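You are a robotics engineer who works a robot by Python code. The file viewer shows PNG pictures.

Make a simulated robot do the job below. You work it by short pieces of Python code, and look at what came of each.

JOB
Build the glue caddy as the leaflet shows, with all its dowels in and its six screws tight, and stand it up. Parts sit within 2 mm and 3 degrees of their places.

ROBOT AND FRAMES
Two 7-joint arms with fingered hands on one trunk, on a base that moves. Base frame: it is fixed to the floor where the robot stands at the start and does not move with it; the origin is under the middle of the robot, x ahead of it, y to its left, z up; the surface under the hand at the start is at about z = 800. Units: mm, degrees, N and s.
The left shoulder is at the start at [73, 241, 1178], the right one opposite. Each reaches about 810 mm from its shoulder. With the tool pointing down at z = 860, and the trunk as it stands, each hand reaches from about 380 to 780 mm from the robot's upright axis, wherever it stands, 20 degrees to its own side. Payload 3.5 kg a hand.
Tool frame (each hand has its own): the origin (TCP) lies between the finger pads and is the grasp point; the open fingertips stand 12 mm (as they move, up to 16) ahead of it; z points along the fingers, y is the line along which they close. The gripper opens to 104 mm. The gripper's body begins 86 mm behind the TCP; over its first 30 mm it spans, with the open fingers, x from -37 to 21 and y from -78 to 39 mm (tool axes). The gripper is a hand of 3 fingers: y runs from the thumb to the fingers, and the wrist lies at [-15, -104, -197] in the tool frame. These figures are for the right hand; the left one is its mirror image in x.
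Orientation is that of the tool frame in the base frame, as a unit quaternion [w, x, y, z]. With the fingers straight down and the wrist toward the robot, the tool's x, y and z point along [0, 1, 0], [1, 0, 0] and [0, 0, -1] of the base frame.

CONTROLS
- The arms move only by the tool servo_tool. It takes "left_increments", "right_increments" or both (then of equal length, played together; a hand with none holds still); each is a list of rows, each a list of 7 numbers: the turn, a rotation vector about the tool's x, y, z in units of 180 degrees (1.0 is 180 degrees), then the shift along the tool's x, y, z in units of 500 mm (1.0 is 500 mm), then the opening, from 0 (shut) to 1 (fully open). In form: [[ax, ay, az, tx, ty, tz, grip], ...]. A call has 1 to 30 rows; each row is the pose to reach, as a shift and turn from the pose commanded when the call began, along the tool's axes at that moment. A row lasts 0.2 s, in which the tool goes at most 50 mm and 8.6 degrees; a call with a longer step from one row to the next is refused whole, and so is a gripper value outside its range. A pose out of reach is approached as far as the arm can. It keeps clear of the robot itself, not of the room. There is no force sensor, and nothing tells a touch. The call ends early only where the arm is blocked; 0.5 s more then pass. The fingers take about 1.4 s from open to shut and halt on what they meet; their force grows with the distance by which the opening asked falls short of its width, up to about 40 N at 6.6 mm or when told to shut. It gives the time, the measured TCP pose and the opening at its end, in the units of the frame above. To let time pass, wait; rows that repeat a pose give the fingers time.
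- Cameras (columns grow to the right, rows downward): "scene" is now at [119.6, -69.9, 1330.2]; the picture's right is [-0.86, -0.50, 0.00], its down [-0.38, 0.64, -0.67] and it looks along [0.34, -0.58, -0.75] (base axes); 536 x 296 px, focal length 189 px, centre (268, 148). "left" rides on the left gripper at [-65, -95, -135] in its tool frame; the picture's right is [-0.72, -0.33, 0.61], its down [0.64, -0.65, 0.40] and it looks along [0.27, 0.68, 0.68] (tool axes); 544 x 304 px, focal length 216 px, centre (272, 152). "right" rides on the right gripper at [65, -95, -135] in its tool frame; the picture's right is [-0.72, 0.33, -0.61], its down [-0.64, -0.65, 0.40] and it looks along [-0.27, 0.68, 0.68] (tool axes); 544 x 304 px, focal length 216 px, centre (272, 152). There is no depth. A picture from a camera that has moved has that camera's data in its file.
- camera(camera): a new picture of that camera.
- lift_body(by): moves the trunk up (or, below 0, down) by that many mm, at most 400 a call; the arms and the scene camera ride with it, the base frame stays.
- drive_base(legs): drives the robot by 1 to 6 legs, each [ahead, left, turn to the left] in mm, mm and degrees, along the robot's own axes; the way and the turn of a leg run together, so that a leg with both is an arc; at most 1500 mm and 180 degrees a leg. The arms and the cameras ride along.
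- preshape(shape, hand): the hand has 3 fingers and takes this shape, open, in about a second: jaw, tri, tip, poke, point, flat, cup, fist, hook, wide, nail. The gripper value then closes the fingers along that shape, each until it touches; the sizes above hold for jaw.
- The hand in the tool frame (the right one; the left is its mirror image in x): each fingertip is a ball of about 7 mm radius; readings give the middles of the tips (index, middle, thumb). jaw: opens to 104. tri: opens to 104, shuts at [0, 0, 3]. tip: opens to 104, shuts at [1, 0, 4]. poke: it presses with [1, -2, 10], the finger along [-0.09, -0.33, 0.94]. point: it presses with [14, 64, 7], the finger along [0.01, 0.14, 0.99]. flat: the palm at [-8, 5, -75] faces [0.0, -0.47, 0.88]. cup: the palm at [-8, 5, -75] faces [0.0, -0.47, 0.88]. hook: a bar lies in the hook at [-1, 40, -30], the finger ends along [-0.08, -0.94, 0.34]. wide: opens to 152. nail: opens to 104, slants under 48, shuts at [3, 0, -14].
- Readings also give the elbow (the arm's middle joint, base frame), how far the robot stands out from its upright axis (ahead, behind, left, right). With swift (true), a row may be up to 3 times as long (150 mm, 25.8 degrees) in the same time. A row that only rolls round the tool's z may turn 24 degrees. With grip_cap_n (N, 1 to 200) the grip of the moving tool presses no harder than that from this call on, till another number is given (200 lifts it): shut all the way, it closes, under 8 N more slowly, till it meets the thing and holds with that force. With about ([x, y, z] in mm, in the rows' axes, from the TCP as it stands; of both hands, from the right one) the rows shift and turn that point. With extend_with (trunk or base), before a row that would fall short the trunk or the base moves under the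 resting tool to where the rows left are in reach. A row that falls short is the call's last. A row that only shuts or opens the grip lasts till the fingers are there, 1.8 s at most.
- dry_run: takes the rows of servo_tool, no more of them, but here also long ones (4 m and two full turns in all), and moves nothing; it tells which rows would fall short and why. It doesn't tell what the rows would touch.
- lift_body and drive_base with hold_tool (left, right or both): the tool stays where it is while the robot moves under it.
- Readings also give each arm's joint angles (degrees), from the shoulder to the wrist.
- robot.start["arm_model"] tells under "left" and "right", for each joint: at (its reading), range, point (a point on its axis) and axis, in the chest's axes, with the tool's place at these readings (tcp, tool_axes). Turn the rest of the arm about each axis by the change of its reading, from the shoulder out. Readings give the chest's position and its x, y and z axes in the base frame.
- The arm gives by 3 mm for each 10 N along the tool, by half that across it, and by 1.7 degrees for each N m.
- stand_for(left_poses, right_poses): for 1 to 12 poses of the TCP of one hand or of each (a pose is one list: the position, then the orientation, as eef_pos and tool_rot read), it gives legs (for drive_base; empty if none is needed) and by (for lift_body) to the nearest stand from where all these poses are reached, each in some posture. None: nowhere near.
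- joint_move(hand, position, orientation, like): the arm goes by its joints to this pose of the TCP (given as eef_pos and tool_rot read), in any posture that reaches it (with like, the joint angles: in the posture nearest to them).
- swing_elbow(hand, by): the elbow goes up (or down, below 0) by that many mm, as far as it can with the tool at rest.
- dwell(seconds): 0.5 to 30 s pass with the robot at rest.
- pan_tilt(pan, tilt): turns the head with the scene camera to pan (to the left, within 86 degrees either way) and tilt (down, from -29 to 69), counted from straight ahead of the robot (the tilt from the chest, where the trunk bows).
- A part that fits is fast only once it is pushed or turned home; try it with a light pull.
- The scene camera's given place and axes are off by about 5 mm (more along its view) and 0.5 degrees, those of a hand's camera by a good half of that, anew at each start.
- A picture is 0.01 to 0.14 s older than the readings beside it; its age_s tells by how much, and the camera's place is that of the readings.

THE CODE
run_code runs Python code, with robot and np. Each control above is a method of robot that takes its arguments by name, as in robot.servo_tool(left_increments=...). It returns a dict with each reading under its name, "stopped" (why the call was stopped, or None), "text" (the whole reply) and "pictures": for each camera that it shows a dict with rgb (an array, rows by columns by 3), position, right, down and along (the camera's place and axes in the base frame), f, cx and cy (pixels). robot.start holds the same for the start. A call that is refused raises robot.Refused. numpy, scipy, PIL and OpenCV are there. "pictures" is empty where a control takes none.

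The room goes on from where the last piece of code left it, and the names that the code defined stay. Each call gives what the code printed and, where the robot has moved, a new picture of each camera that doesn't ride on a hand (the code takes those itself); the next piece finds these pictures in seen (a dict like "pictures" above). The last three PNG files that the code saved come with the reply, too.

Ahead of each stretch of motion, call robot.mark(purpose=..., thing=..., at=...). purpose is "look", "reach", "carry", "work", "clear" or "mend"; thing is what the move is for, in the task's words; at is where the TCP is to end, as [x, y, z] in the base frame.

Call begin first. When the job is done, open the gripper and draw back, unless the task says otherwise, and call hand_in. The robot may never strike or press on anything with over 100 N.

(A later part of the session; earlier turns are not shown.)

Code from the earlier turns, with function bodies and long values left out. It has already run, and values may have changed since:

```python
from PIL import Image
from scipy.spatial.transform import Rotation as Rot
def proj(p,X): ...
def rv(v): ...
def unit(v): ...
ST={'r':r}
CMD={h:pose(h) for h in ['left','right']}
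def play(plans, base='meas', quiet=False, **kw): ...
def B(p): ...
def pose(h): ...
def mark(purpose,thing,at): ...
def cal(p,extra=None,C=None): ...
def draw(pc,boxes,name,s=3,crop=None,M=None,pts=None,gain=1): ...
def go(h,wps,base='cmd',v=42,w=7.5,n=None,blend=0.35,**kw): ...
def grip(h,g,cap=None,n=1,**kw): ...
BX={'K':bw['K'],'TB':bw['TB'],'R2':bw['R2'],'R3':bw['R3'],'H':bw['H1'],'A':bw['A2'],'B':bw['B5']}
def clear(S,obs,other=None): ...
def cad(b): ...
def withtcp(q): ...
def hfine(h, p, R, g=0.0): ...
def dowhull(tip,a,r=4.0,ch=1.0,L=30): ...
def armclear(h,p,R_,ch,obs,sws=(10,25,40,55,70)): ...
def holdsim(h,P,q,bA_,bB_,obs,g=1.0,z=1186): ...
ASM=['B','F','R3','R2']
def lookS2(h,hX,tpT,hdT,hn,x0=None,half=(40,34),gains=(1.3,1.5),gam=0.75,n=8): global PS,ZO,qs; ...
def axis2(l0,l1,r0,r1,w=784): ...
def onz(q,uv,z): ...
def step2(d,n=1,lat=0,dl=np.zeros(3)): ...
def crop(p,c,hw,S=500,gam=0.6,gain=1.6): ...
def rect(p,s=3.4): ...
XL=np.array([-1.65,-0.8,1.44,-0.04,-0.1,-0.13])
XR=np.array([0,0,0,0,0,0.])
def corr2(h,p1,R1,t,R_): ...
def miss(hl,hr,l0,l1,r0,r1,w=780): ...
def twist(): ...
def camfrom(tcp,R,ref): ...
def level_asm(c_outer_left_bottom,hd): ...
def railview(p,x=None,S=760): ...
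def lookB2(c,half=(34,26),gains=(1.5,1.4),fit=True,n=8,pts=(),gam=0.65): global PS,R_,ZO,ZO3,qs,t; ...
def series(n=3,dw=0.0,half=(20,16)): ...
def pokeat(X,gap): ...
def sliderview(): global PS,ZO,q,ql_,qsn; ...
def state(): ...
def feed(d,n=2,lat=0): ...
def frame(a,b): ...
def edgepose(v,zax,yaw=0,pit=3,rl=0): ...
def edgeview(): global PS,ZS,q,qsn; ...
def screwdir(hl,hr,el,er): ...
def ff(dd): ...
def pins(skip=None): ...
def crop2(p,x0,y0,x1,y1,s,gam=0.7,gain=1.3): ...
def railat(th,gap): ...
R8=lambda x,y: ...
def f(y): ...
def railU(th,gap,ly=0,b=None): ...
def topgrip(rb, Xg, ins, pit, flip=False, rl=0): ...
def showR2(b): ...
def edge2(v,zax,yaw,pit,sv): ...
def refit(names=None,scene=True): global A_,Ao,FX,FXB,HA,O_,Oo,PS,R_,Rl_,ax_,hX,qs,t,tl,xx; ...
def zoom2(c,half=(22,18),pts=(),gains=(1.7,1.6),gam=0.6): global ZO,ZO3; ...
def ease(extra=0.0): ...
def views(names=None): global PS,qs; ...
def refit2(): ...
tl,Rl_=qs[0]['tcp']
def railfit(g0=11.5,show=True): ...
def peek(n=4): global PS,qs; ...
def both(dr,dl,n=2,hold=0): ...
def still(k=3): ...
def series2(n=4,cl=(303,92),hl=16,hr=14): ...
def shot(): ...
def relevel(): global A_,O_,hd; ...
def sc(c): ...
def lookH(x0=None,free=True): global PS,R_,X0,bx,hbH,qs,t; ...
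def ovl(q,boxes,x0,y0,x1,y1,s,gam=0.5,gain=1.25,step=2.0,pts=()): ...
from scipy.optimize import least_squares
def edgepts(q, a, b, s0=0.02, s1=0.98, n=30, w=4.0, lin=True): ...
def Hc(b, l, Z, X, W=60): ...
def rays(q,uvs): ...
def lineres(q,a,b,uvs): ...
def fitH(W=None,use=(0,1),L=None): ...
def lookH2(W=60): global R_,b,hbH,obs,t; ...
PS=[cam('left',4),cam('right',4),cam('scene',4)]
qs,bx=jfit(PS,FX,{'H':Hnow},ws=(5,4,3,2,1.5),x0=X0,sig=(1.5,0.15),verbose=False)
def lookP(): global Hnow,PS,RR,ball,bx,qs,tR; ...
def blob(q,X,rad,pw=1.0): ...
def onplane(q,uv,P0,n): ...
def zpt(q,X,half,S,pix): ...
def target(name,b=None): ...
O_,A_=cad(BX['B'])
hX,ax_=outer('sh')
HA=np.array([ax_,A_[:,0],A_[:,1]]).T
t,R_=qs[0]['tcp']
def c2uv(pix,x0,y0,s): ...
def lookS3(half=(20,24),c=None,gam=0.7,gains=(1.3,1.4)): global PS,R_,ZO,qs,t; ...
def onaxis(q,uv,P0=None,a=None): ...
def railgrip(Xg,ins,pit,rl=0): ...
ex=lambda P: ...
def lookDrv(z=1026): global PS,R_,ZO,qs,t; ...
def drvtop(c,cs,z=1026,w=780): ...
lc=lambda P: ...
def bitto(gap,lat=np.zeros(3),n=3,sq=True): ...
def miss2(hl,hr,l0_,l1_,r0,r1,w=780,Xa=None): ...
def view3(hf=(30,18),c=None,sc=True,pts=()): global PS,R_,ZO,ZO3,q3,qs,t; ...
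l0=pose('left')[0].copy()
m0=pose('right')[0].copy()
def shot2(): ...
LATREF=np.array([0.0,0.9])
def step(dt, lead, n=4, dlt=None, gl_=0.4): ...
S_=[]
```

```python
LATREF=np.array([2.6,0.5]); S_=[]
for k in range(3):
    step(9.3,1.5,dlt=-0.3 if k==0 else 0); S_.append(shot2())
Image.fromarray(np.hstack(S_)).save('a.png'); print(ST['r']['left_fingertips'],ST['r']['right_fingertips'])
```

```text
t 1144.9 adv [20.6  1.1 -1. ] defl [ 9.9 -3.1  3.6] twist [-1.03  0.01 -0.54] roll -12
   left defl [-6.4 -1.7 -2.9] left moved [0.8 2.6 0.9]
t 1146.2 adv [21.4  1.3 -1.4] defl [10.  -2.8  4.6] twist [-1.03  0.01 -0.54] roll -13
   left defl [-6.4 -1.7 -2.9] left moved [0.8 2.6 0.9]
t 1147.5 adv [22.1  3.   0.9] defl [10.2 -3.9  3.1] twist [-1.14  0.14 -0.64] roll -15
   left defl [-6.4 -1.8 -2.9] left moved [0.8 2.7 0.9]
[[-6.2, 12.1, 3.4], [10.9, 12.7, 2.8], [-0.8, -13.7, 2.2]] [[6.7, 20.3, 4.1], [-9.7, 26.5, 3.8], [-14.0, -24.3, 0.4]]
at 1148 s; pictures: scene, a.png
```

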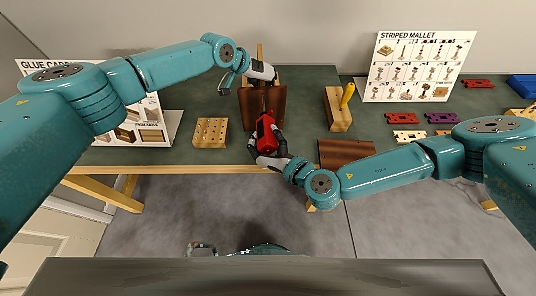

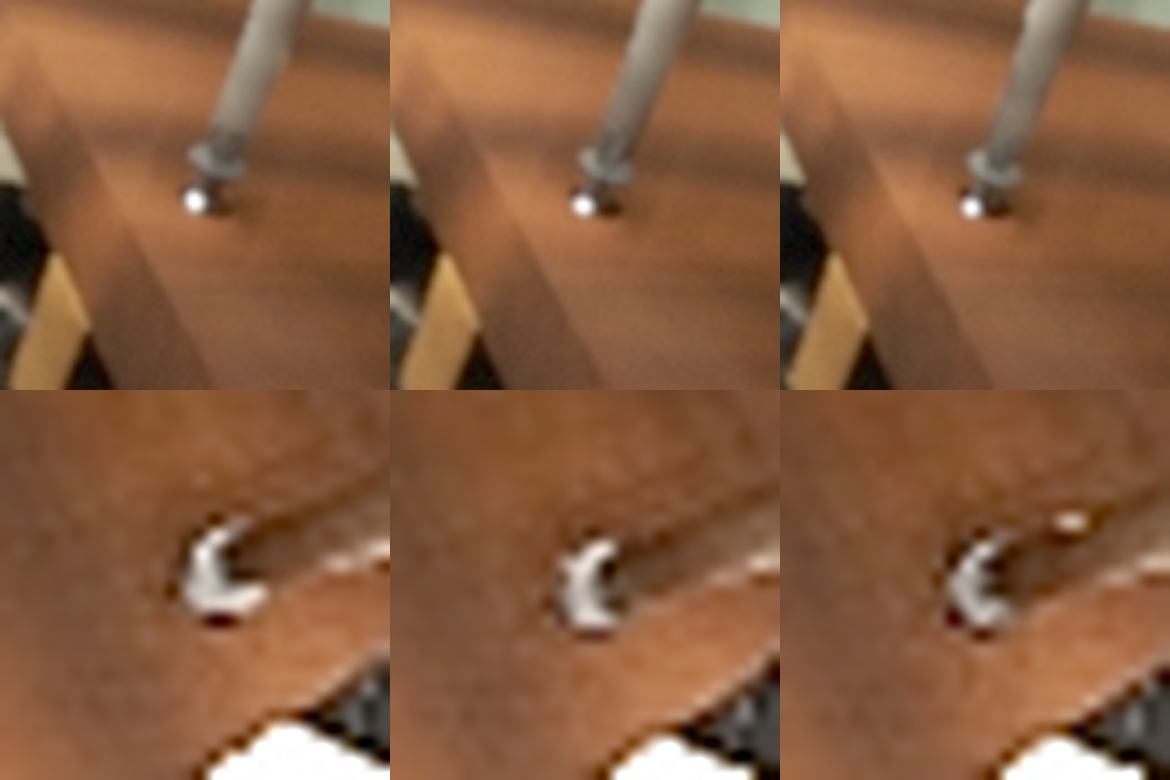

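```python
S_=[]
step(12.3,0.6,dlt=-1.8); S_.append(shot2())
for k in range(2):
    step(12.3,1.2); S_.append(shot2())
Image.fromarray(np.hstack(S_)).save('a.png'); print(ST['r']['left_fingertips'],ST['r']['right_fingertips'])
```

```text
t 1149.8 adv [23.7  3.1 -0.2] defl [11.2 -4.1  4. ] twist [-1.22  0.13 -0.56] roll -17
   left defl [-8.  -1.9 -1.6] left moved [ 0.5  2.8 -0.4]
t 1151.4 adv [26.   3.4  0.1] defl [11.2 -4.7  4. ] twist [-1.62  0.03 -0.65] roll -20
   left defl [-7.5 -4.1 -3.2] left moved [0.1 5.  1.2]
t 1152.8 adv [28.2  2.2 -1.3] defl [11.3 -3.8  5.6] twist [-1.83  0.23 -0.66] roll -23
   left defl [-7.9 -4.2 -3.4] left moved [0.5 5.1 1.4]
[[-5.5, 12.0, 3.8], [11.7, 14.5, 3.6], [3.0, -12.4, 2.2]] [[7.1, 17.8, 3.4], [-9.6, 28.0, 4.2], [-19.7, -23.6, -0.7]]
at 1153 s; pictures: scene, a.png
```

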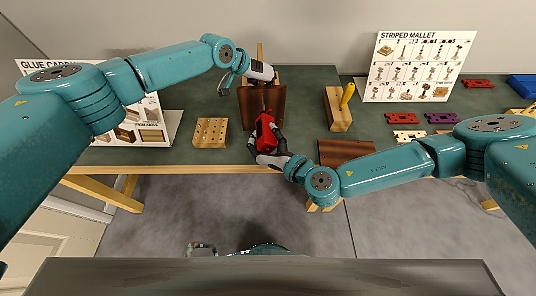

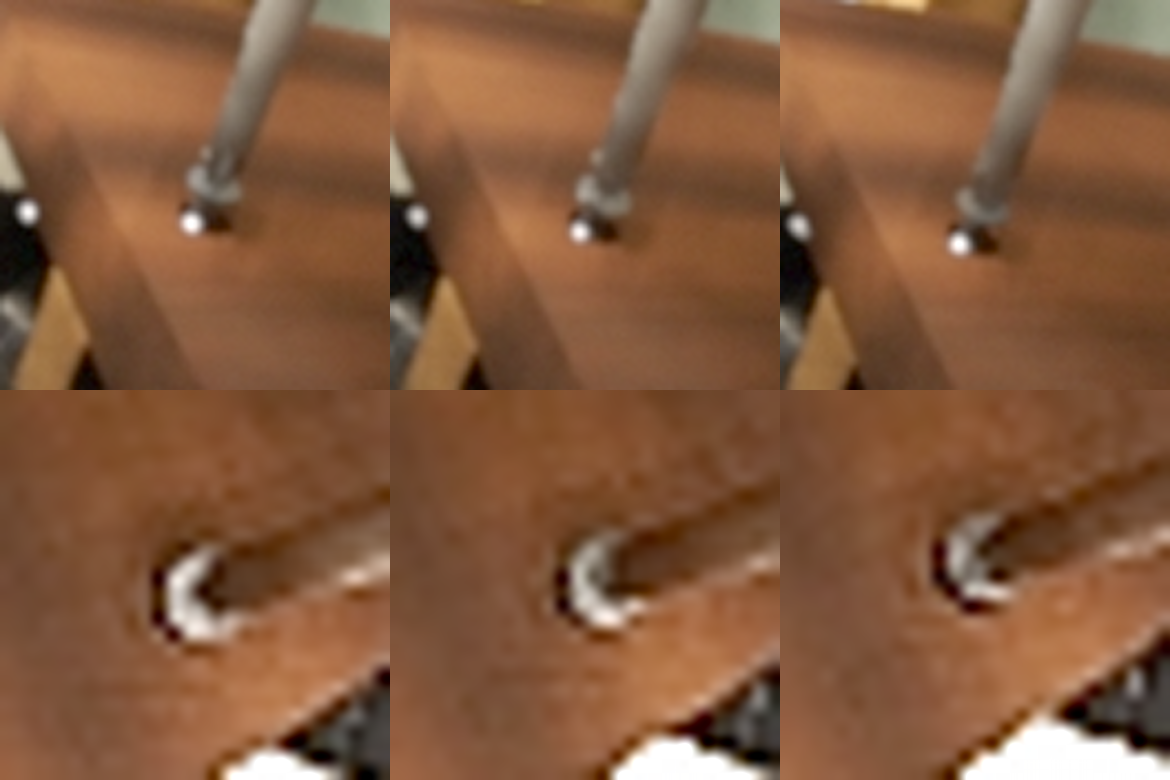

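```python
p0,R0=CMD['right']; p1,R1=CMD['left']; pm=pose('right')[0]; pml=pose('left')[0]
tr=pm+HA@[-1.5,-0.3,0.3]; tl_=pml+HA@[-1.0,-1.5,-2.5]
play({'right':[((p0+tr)/2,R0,0),(tr,R0,0)],'left':[((p1+tl_)/2,R1,0),(tl_,R1,0)]},'cmd',quiet=True); state()
hX0=hX.copy(); HA0=HA.copy()
refit(names=ASM); print('hole moved',(HA0.T@(hX-hX0)).round(1),'left tcp in caddy',(A_.T@(tl-O_)).round(1),ST['r']['left_fingertips'],ST['r']['right_fingertips'],A_[2].round(3))
view3((44,22),c=hX-ax_*22,pts=[hX-ax_*k for k in(0,20,40,60)])
Image.fromarray(np.vstack([draw(p,{k:BX[k] for k in ASM},None,2,gain=1.2) for p in qs[:2]])).save('c.png')
```

```text
t 1153.7 adv [26.2  3.3 -2. ] defl [ 0.6 -1.4  1. ] twist [-0.58 -0.13 -0.44] roll -18
assembly moved [ 3.58  6.2  -0.15  0.1  -0.05 -1.32]
hole moved [ 4.   5.9 -0.1] left tcp in caddy [ -1.6 185.3  35.9] [[-7.0, 11.7, 3.6], [11.7, 14.5, 3.6], [2.3, -13.4, 2.6]] [[6.8, 19.3, 3.9], [-9.6, 28.0, 4.2], [-16.9, -24.8, -0.1]] [ 0.  1. -0.]
at 1154 s; pictures: scene, a.png, b.png, c.png
```

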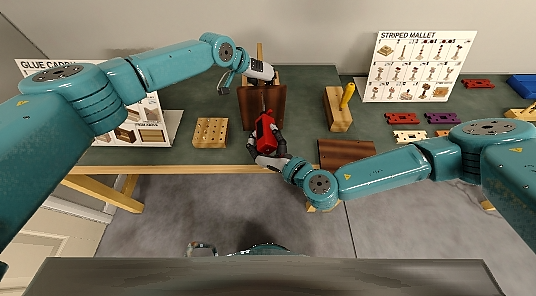

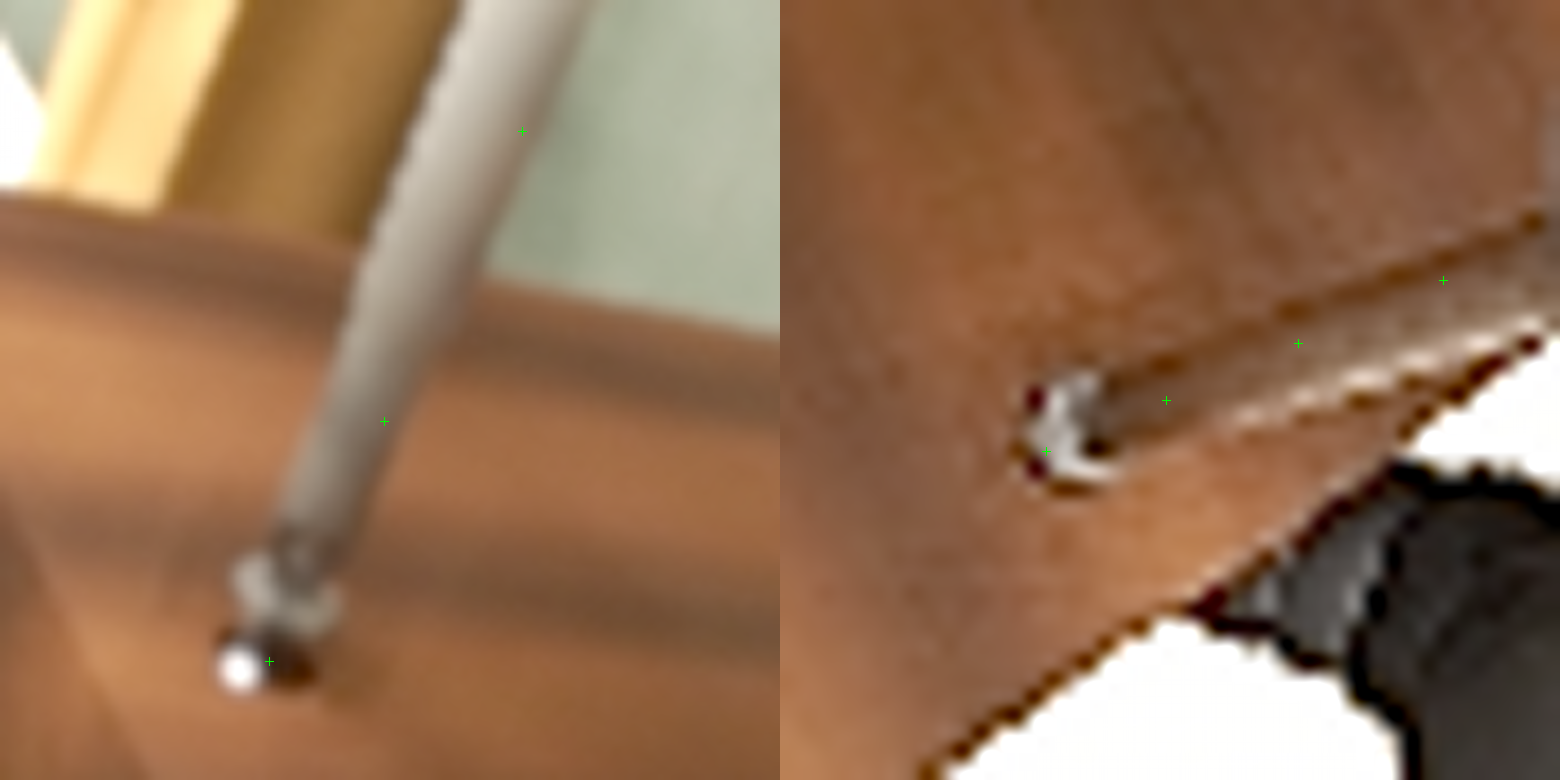

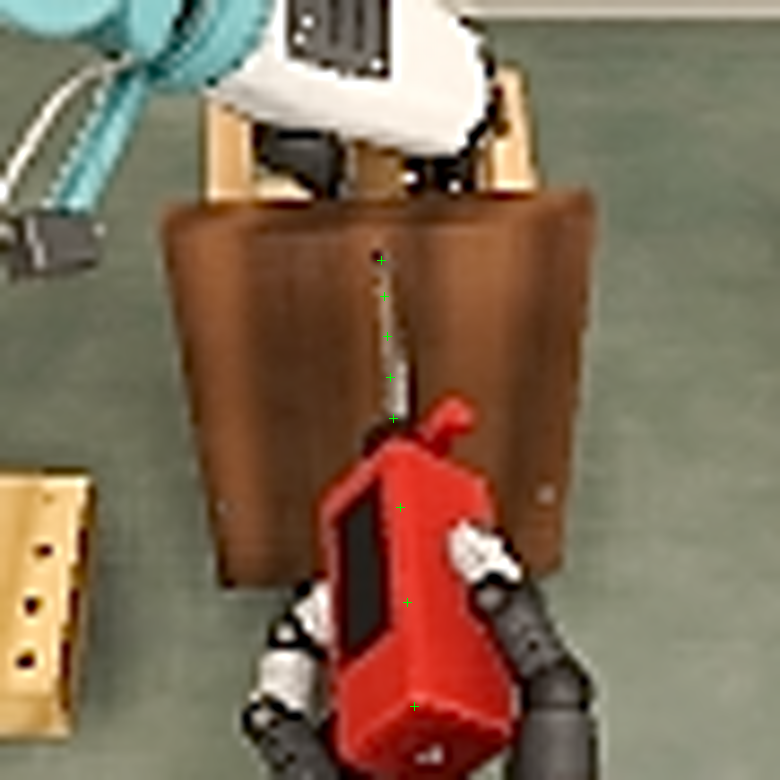

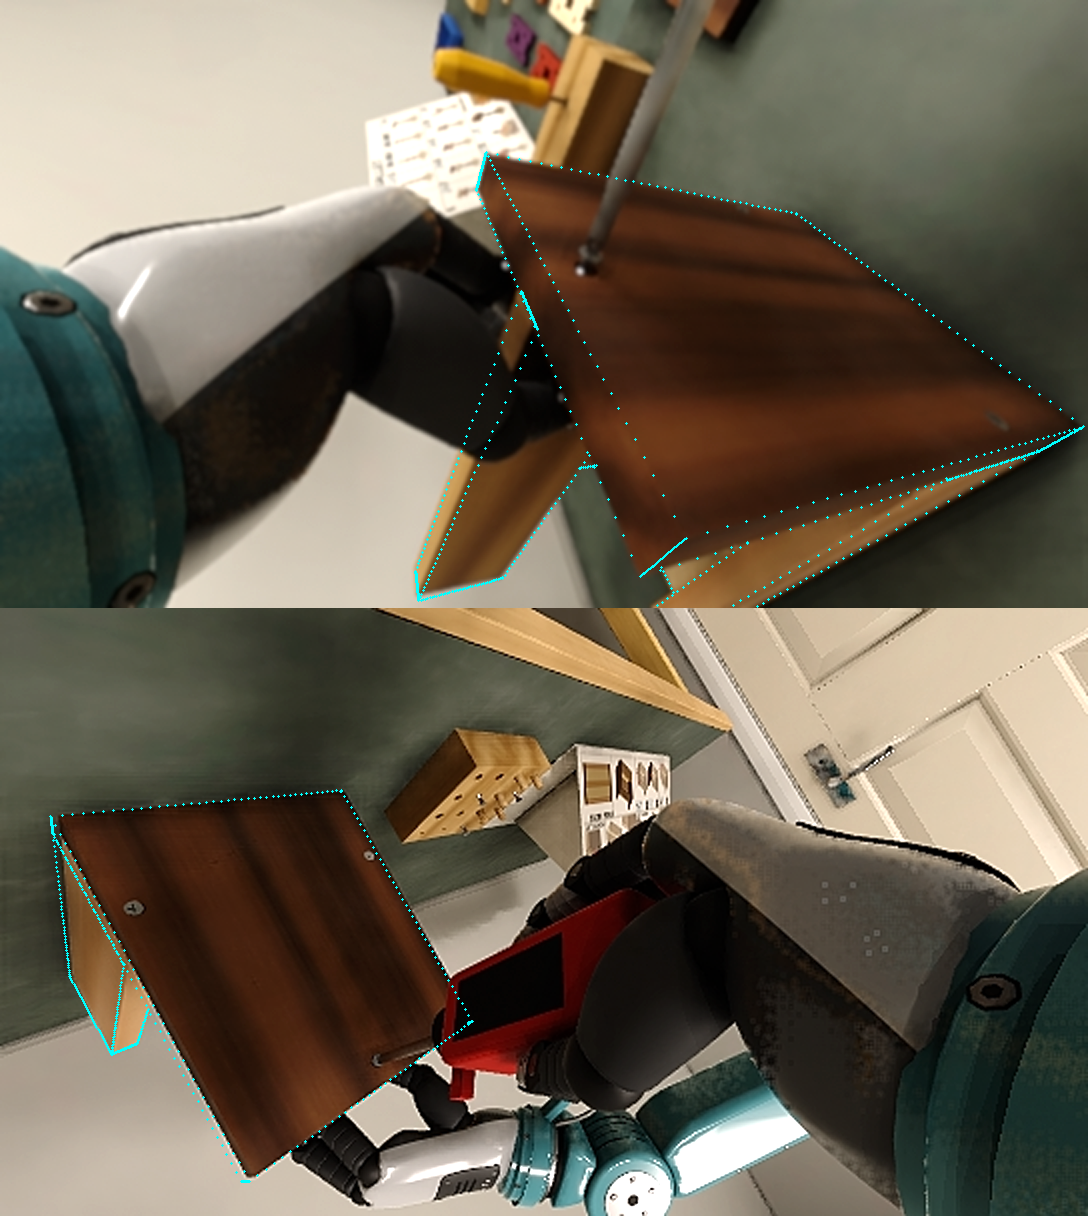

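```python
print(clear(hfine('left',tl,Rl_,0.1),{'B':BX['B']}))
def turnabout(h,P,dR,shift=np.zeros(3),n=2,tt=None):
    pc,Rc=CMD[h]; tt=t if tt is None else tt; mv=(P+dR@(tt-P))-tt+shift
    return go(h,[(pc+mv,dR@Rc)],n=n,quiet=True)
dW=unit(HA@[1,0.014,-0.04]); dR=Rot.align_vectors([ax_],[dW])[0].as_matrix()
turnabout('right',hX-ax_*4,dR,shift=ax_*1.0); state()
view3((44,22),c=hX-ax_*22,pts=[hX-ax_*k for k in(0,20,40,60)])
```

```text
{'B': np.float64(0.3342648793420544)}
t 1154.6 adv [26.8  6.5 -9. ] defl [ 1.1 -1.8  1.8] twist [-0.45  0.17 -0.23] roll -18
at 1155 s; pictures: scene, a.png, b.png
```

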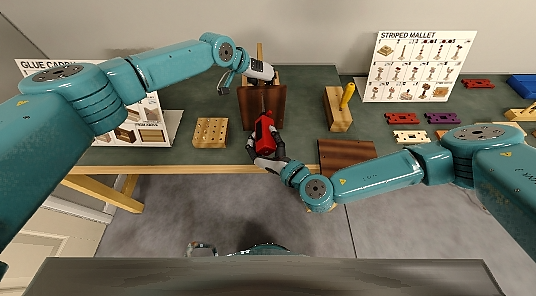

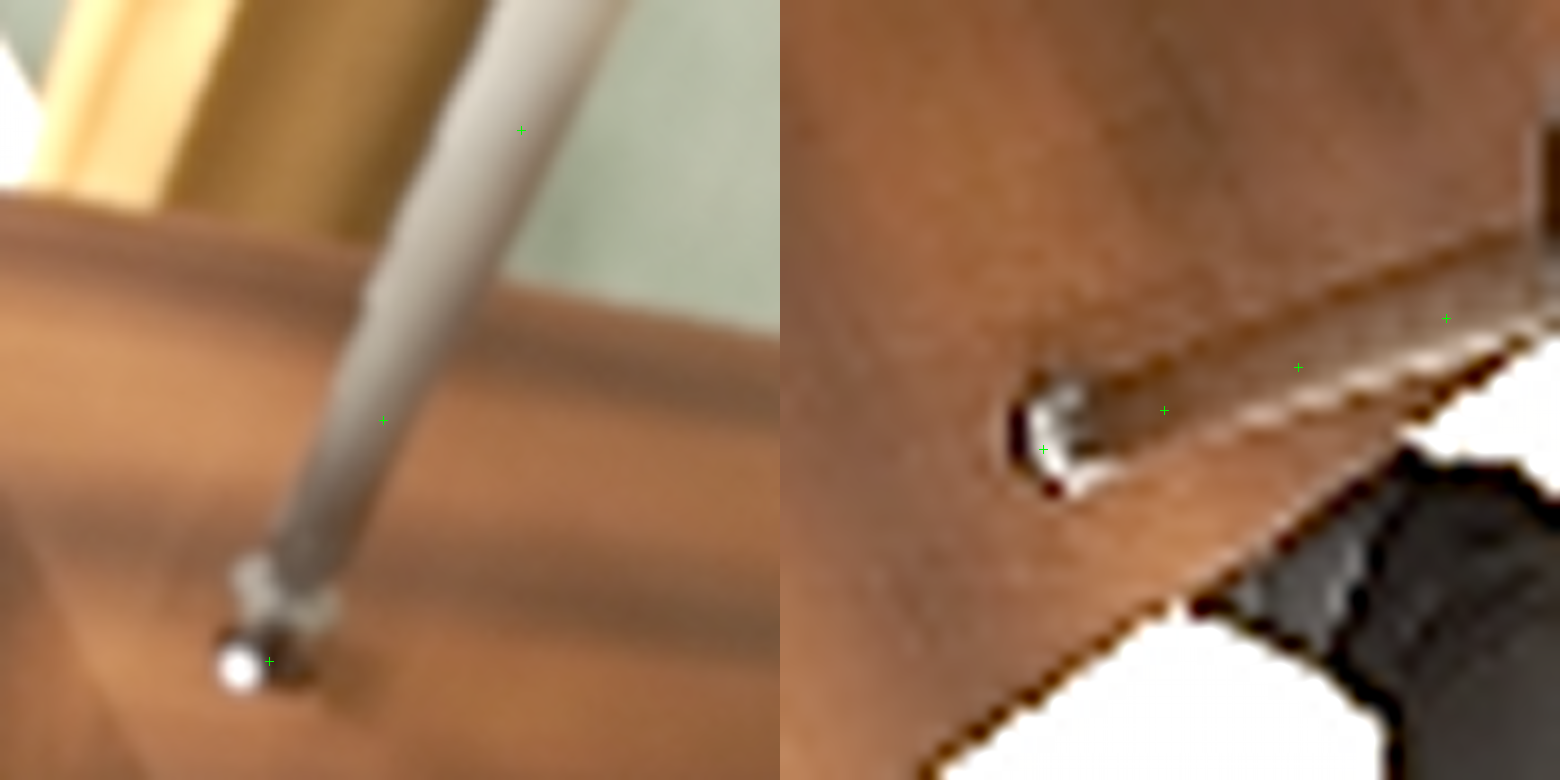

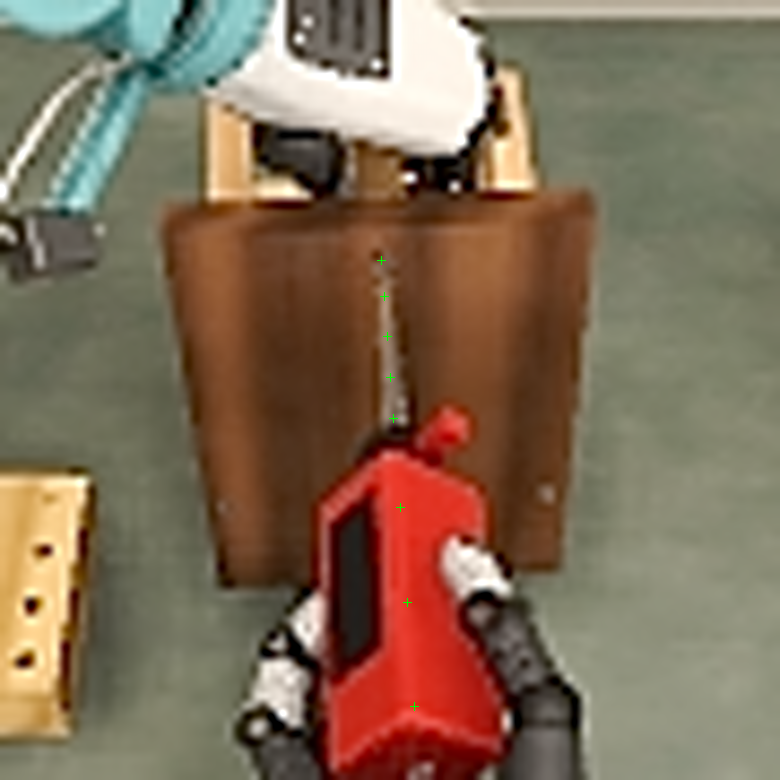

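```python
m0=pose('right')[0].copy(); l0=pose('left')[0].copy(); base0=CMD['right'][0].copy(); baseL=CMD['left'][0].copy(); LATREF=np.zeros(2)
def step2(dt,lead,n=4,g=0.45,hold=0):
    p0,R0=CMD['right']; p1,R1=CMD['left']; df=HA.T@(p0-pose('right')[0]); adv=HA.T@(pose('right')[0]-m0); al=HA.T@(pose('left')[0]-l0); ch=dt-df[0]; big=ch if abs(ch)>2.5 else 0
    mv=HA@np.r_[ch+lead,g*(LATREF-adv[1:])+big*np.array([-0.25,0.3])]; ml=HA@(-g*al*[1,1,0.5]+big*np.array([-0.62,-0.2,-0.05]))
    fr=[min(1,(k+1)/n) for k in range(n+hold)]
    play({'right':[(p0+mv*f,R0,0) for f in fr],'left':[(p1+ml*f,R1,0) for f in fr]},'cmd',quiet=True)
    d=state(); print('   left defl',(HA.T@(CMD['left'][0]-pose('left')[0])).round(1),'left moved',(HA.T@(pose('left')[0]-l0)).round(1)); return d
S_=[]
step2(13.5,1.5,n=3,hold=1); S_.append(shot2())
for k in range(2):
    step2(13.8,0.9); S_.append(shot2())
Image.fromarray(np.hstack(S_)).save('a.png'); print(ST['r']['left_fingertips'],ST['r']['right_fingertips'])
```

```text
t 1155.6 adv [ 3.6 -0.8  0.3] defl [11.4 -4.1  5.3] twist [-1.73  0.66 -0.66] roll -28
   left defl [-8.6 -3.3 -2.4] left moved [-1.3  0.7  0.3]
t 1156.7 adv [ 6.2  0.4 -0.5] defl [12.2 -5.   5.9] twist [-1.78  0.51 -1.05] roll -30
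   left defl [-9.2 -3.2 -2.6] left moved [-0.1  0.4  0.4]
t 1157.6 adv [ 5.8 -0.5 -1. ] defl [15.  -4.2  6.6] twist [-1.94  0.47 -1.05] roll -30
   left defl [-9.2 -3.4 -3. ] left moved [-0.   0.4  0.7]
[[-5.1, 12.6, 3.6], [12.0, 15.4, 4.2], [6.2, -13.3, 1.0]] [[6.9, 16.6, 2.6], [-8.2, 27.7, 3.6], [-24.0, -22.8, -2.0]]
at 1158 s; pictures: scene, a.png
```

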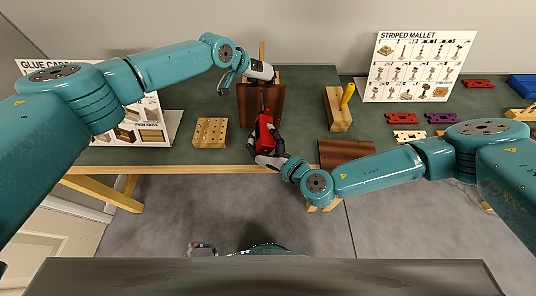

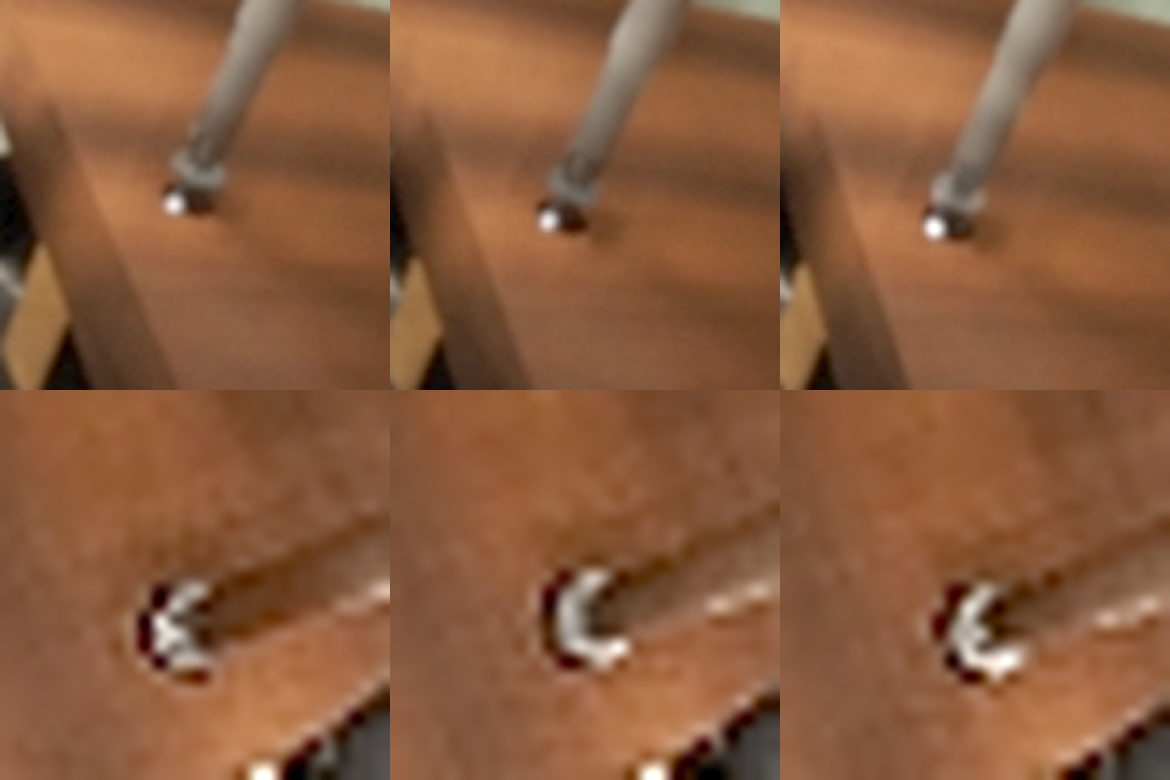

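```python
hX0=hX.copy(); HA0=HA.copy()
refit(names=ASM); print('hole moved',(HA0.T@(hX-hX0)).round(1),'left tcp in caddy',(A_.T@(tl-O_)).round(1),A_[2].round(3),BX['B'][0])
view3((30,18),c=hX-ax_*14,pts=[hX-ax_*k for k in(0,5,20,40,60)])
Image.fromarray(np.vstack([draw(p,{k:BX[k] for k in ASM},None,2,gain=1.2) for p in qs[:2]])).save('c.png'); print(ST['r']['t'])
```

```text
assembly moved [ 4.59  3.46  1.35 -0.58 -0.47 -1.34]
hole moved [4.1 4.3 1.3] left tcp in caddy [ -3.9 186.9  32.1] [-0.01  1.    0.01] [ 561.83 -362.08  906.38]
1157.6
at 1158 s; pictures: a.png, b.png, c.png
```

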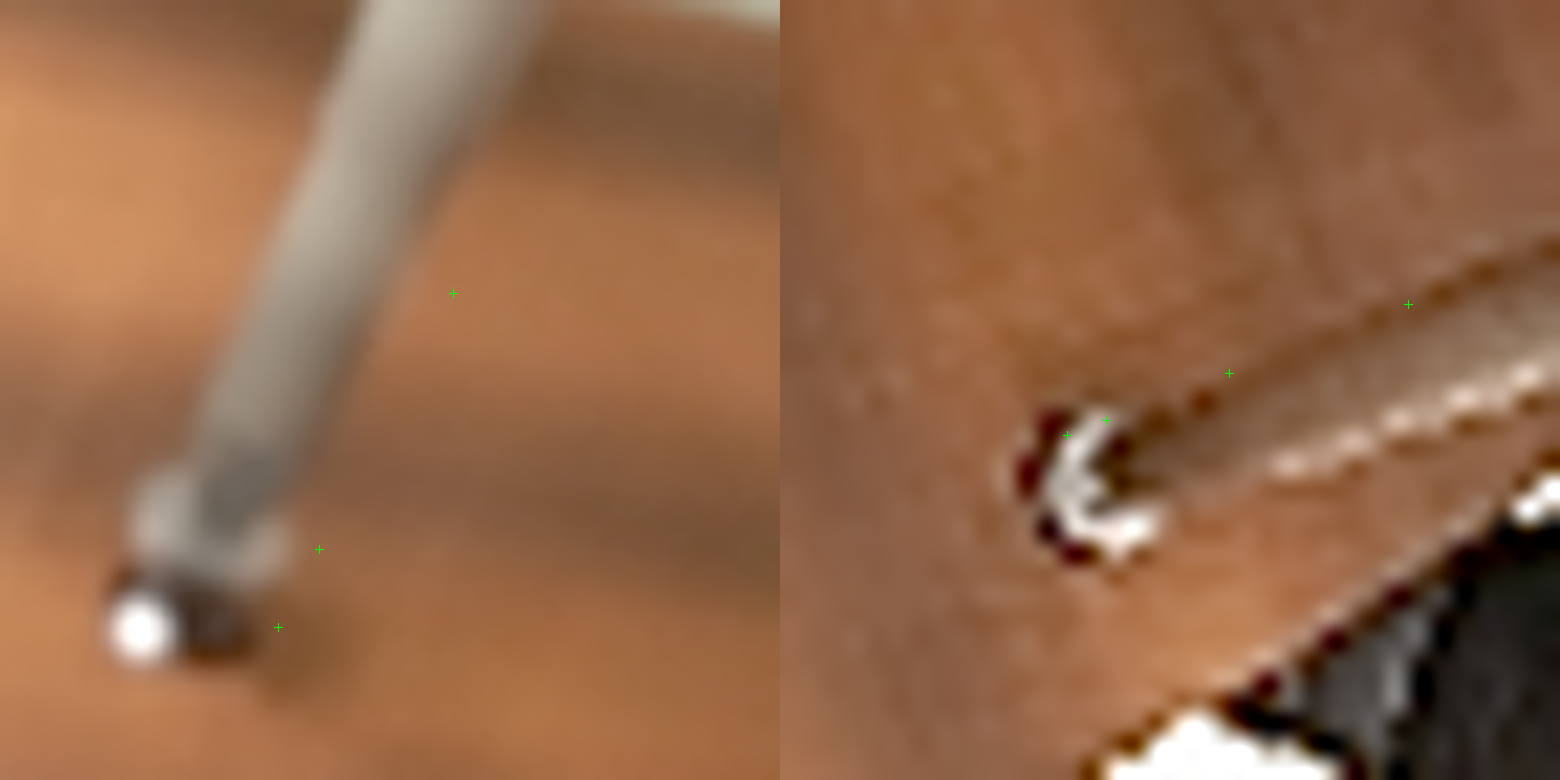

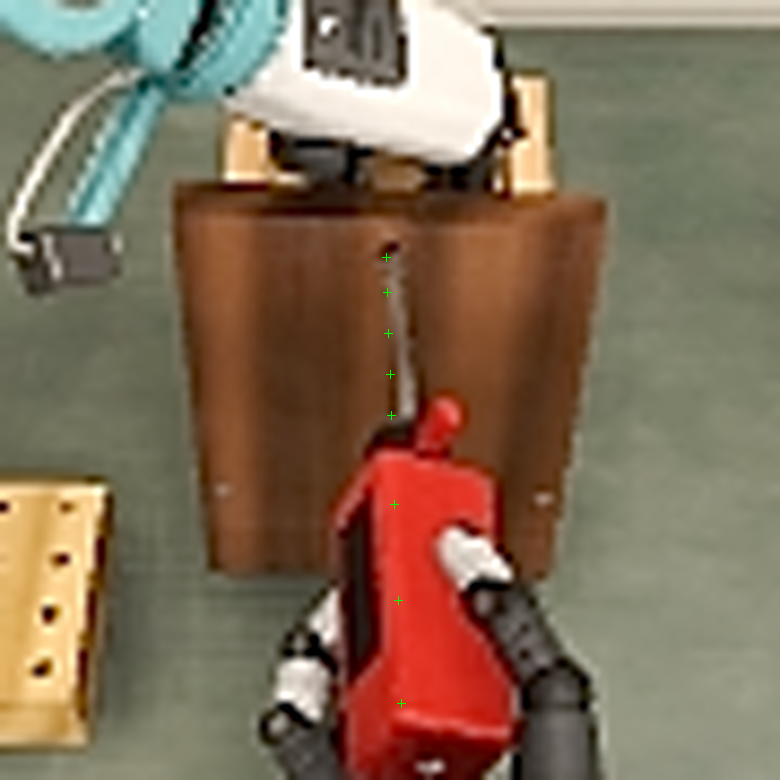

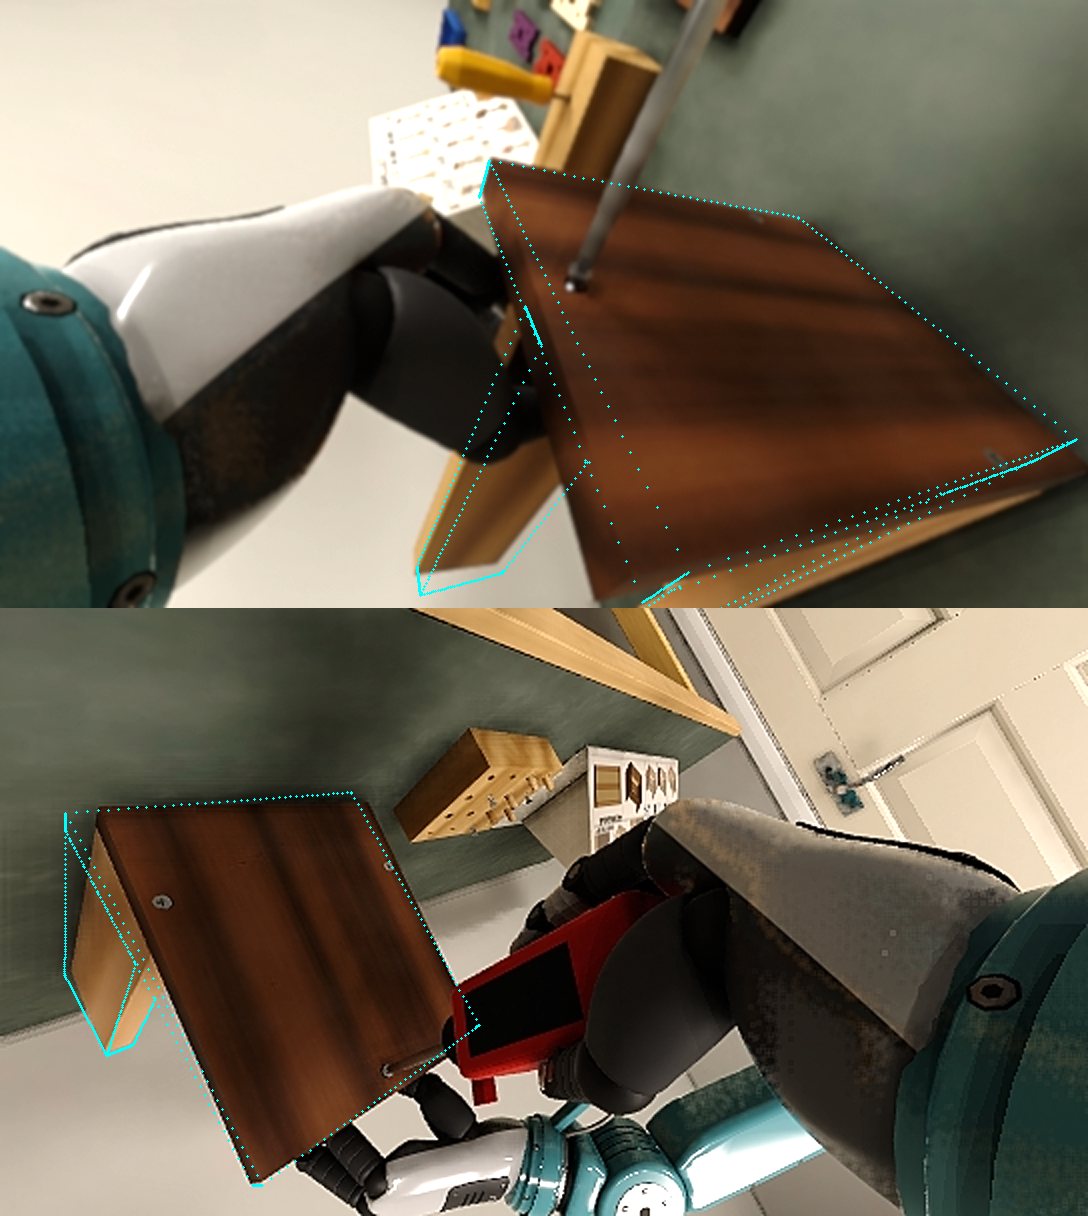

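```python
def manfit(corr,names=None):
    # corr: list of (camera dict,(l,Z,X),(col,row))
    O0,A0=cad(BX['B']); piv=O0+A0@[0,105,0]
    def f(y): return np.concatenate([proj(q,piv+y[:3]+rv(y[3:])@(O0+A0@np.array(c,float)-piv))-np.array(uv) for q,c,uv in corr])
    s=least_squares(f,np.zeros(6),loss='soft_l1',f_scale=1.0); y=s.x; print('manual',y.round(1),'res',np.abs(s.fun).max().round(1))
    for k in names or ASM: b=BX[k]; BX[k]=(piv+y[:3]+rv(y[3:])@(b[0]-piv),rv(y[3:])@b[1],b[2])
qL,qR=withtcp(cal(PS[0],XL)),withtcp(cal(PS[1],XR))
manfit([(qR,(-80,0,-18),(106/2,(807-608)/2)),(qR,(80,0,-18),(368/2,(802-608)/2)),(qR,(-80,210,-18),(258/2,(1185-608)/2)),(qR,(-71,58,-18),(162/2,(902-608)/2)),(qR,(71,58,-18),(388/2,(866-608)/2)),(qR,(0,195,-18),(386/2,(1071-608)/2)),
        (qL,(-80,210,-18),(492/2,160/2)),(qL,(-80,0,-18),(800/2,217/2)),(qL,(71,58,-18),(994/2,457/2)),(qL,(0,195,-18),(575/2,287/2)),(qL,(9,209.3,250),(418/2,572/2)),(qL,(80,210,0),(595/2,600/2))])
refit(names=ASM); print('hole moved',(HA0.T@(hX-hX0)).round(1),'left tcp in caddy',(A_.T@(tl-O_)).round(1),'tilt',A_[2].round(3),BX['B'][0],'heading',np.degrees(np.arctan2(A_[1,2],A_[0,2])))
print('corner heights',[round((O_+A_@c)[2]-800.2,1) for c in([-80,0,-18],[80,0,-18],[-80,0,250],[80,0,250])])
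Image.fromarray(np.vstack([draw(p,{k:BX[k] for k in ASM},None,2,gain=1.2) for p in qs[:2]])).save('c.png')
```

```text
manual [-0.2  3.4  3.6  3.2  1.2 -2.5] res 7.9
assembly moved [ 0.54  1.59 -0.34  0.05 -0.66  0.61]
hole moved [5.3 4.8 4.7] left tcp in caddy [ -3.9 183.   31.7] tilt [ 0.05  1.   -0.  ] [ 562.14 -356.67  909.78] heading 0.5749308837903384
corner heights [np.float64(0.8), np.float64(8.6), np.float64(0.2), np.float64(7.9)]
at 1158 s; pictures: c.png
```

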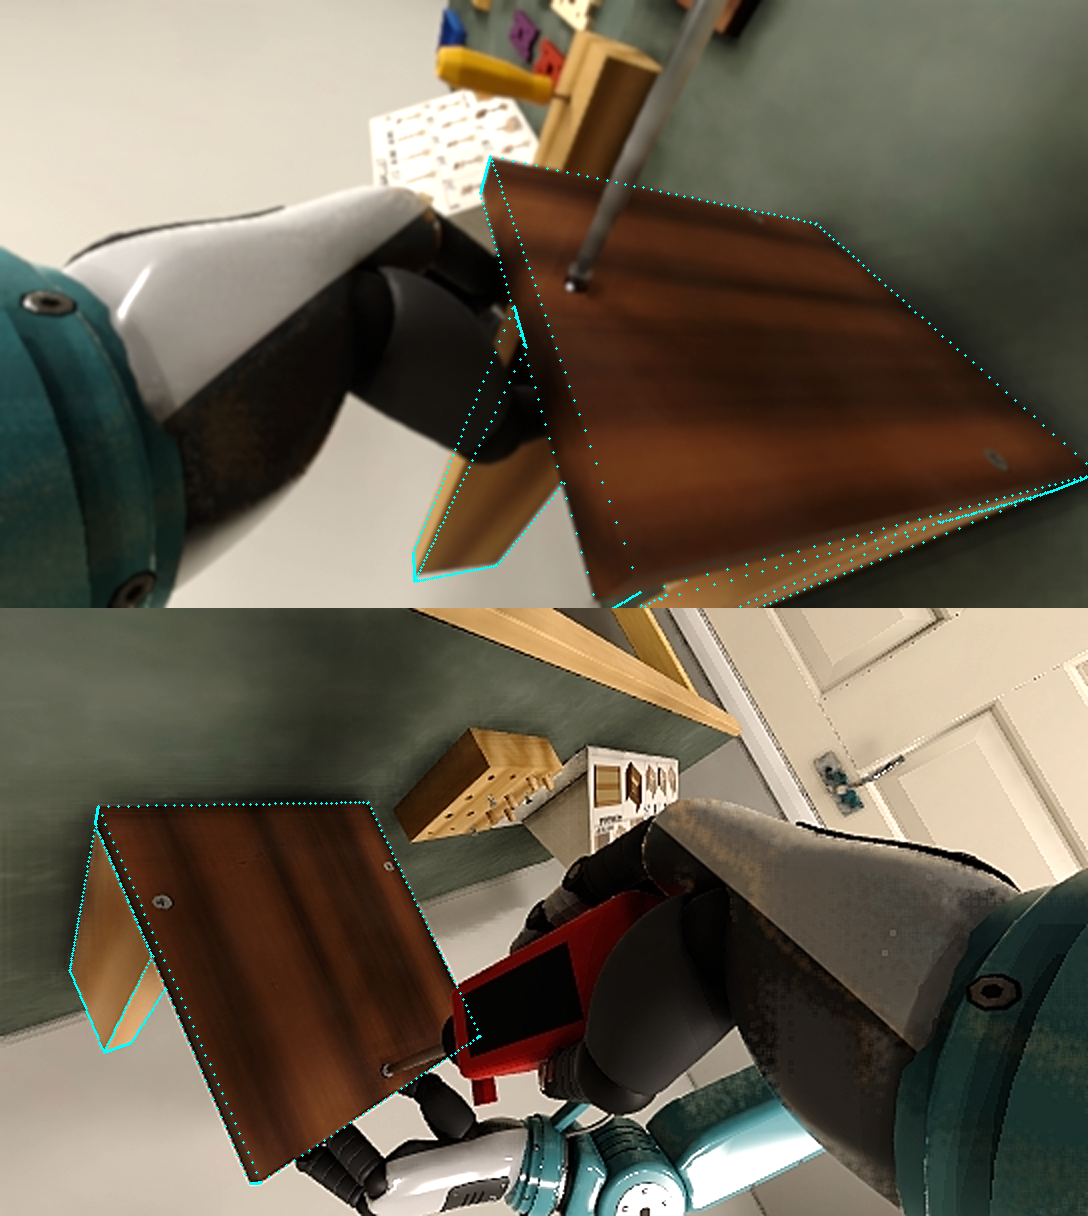

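```python
mark('mend','screw',pose('right')[0]-ax_*12)
p0,R0=CMD['right']; p1,R1=CMD['left']; pm=pose('right')[0]; pml=pose('left')[0]
tr=pm+HA@[-3,0,-2.0]; tl_=pml+HA@[-1.0,-1.0,-5]
play({'right':[((p0+tr)/2,R0,0),(tr,R0,0),(tr+HA@[-5,0,-1],R0,0),(tr+HA@[-11,0,-1],R0,0)],'left':[((p1+tl_)/2,R1,0),(tl_,R1,0)]},'cmd',quiet=True); state()
grip('left',0.42)
relevel(); refit(names=ASM); print('tilt',A_[2].round(3),BX['B'][0],'heading',np.degrees(np.arctan2(A_[1,2],A_[0,2])),ST['r']['right_fingertips'])
Image.fromarray(np.vstack([draw(p,{k:BX[k] for k in ASM},None,2,gain=1.2) for p in qs[:2]])).save('c.png')
view3((30,18),c=hX-ax_*14,pts=[hX-ax_*k for k in(0,5,20,40,60)],sc=False)
```

```text
t 1158.8 adv [-5.  -0.4 -3.4] defl [-3.1  0.1 -0.6] twist [ 0.38 -0.12 -0.13] roll -19
left p [ 600.82 -364.09  982.5 ] z [ 0.5   0.04 -0.87] y [ 0.08 -1.    0.01] open 47.4 cmd-meas [ 0.95  0.55 -1.94] 0.29 q [79.1, 14.0, -87.1, 56.5, 89.1, -35.8, -58.4]
t 1160.6 stopped None
tips [[-5.5, 34.8, 2.4], [11.6, 29.2, 3.8], [0.5, -30.5, 3.2]]
centre [ 562.1 -356.7  909.8] heading 0.57 [ 0.05  1.   -0.  ]
assembly moved [-2.73 -6.42 -0.07  0.01  0.03  2.57]
tilt [ 0.  1. -0.] [ 559.41 -363.09  905.13] heading 3.1403833236609366 [[3.8, 17.4, 3.7], [-8.9, 26.8, 4.8], [-25.7, -22.1, -3.1]]
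at 1161 s; pictures: scene, c.png, a.png
```

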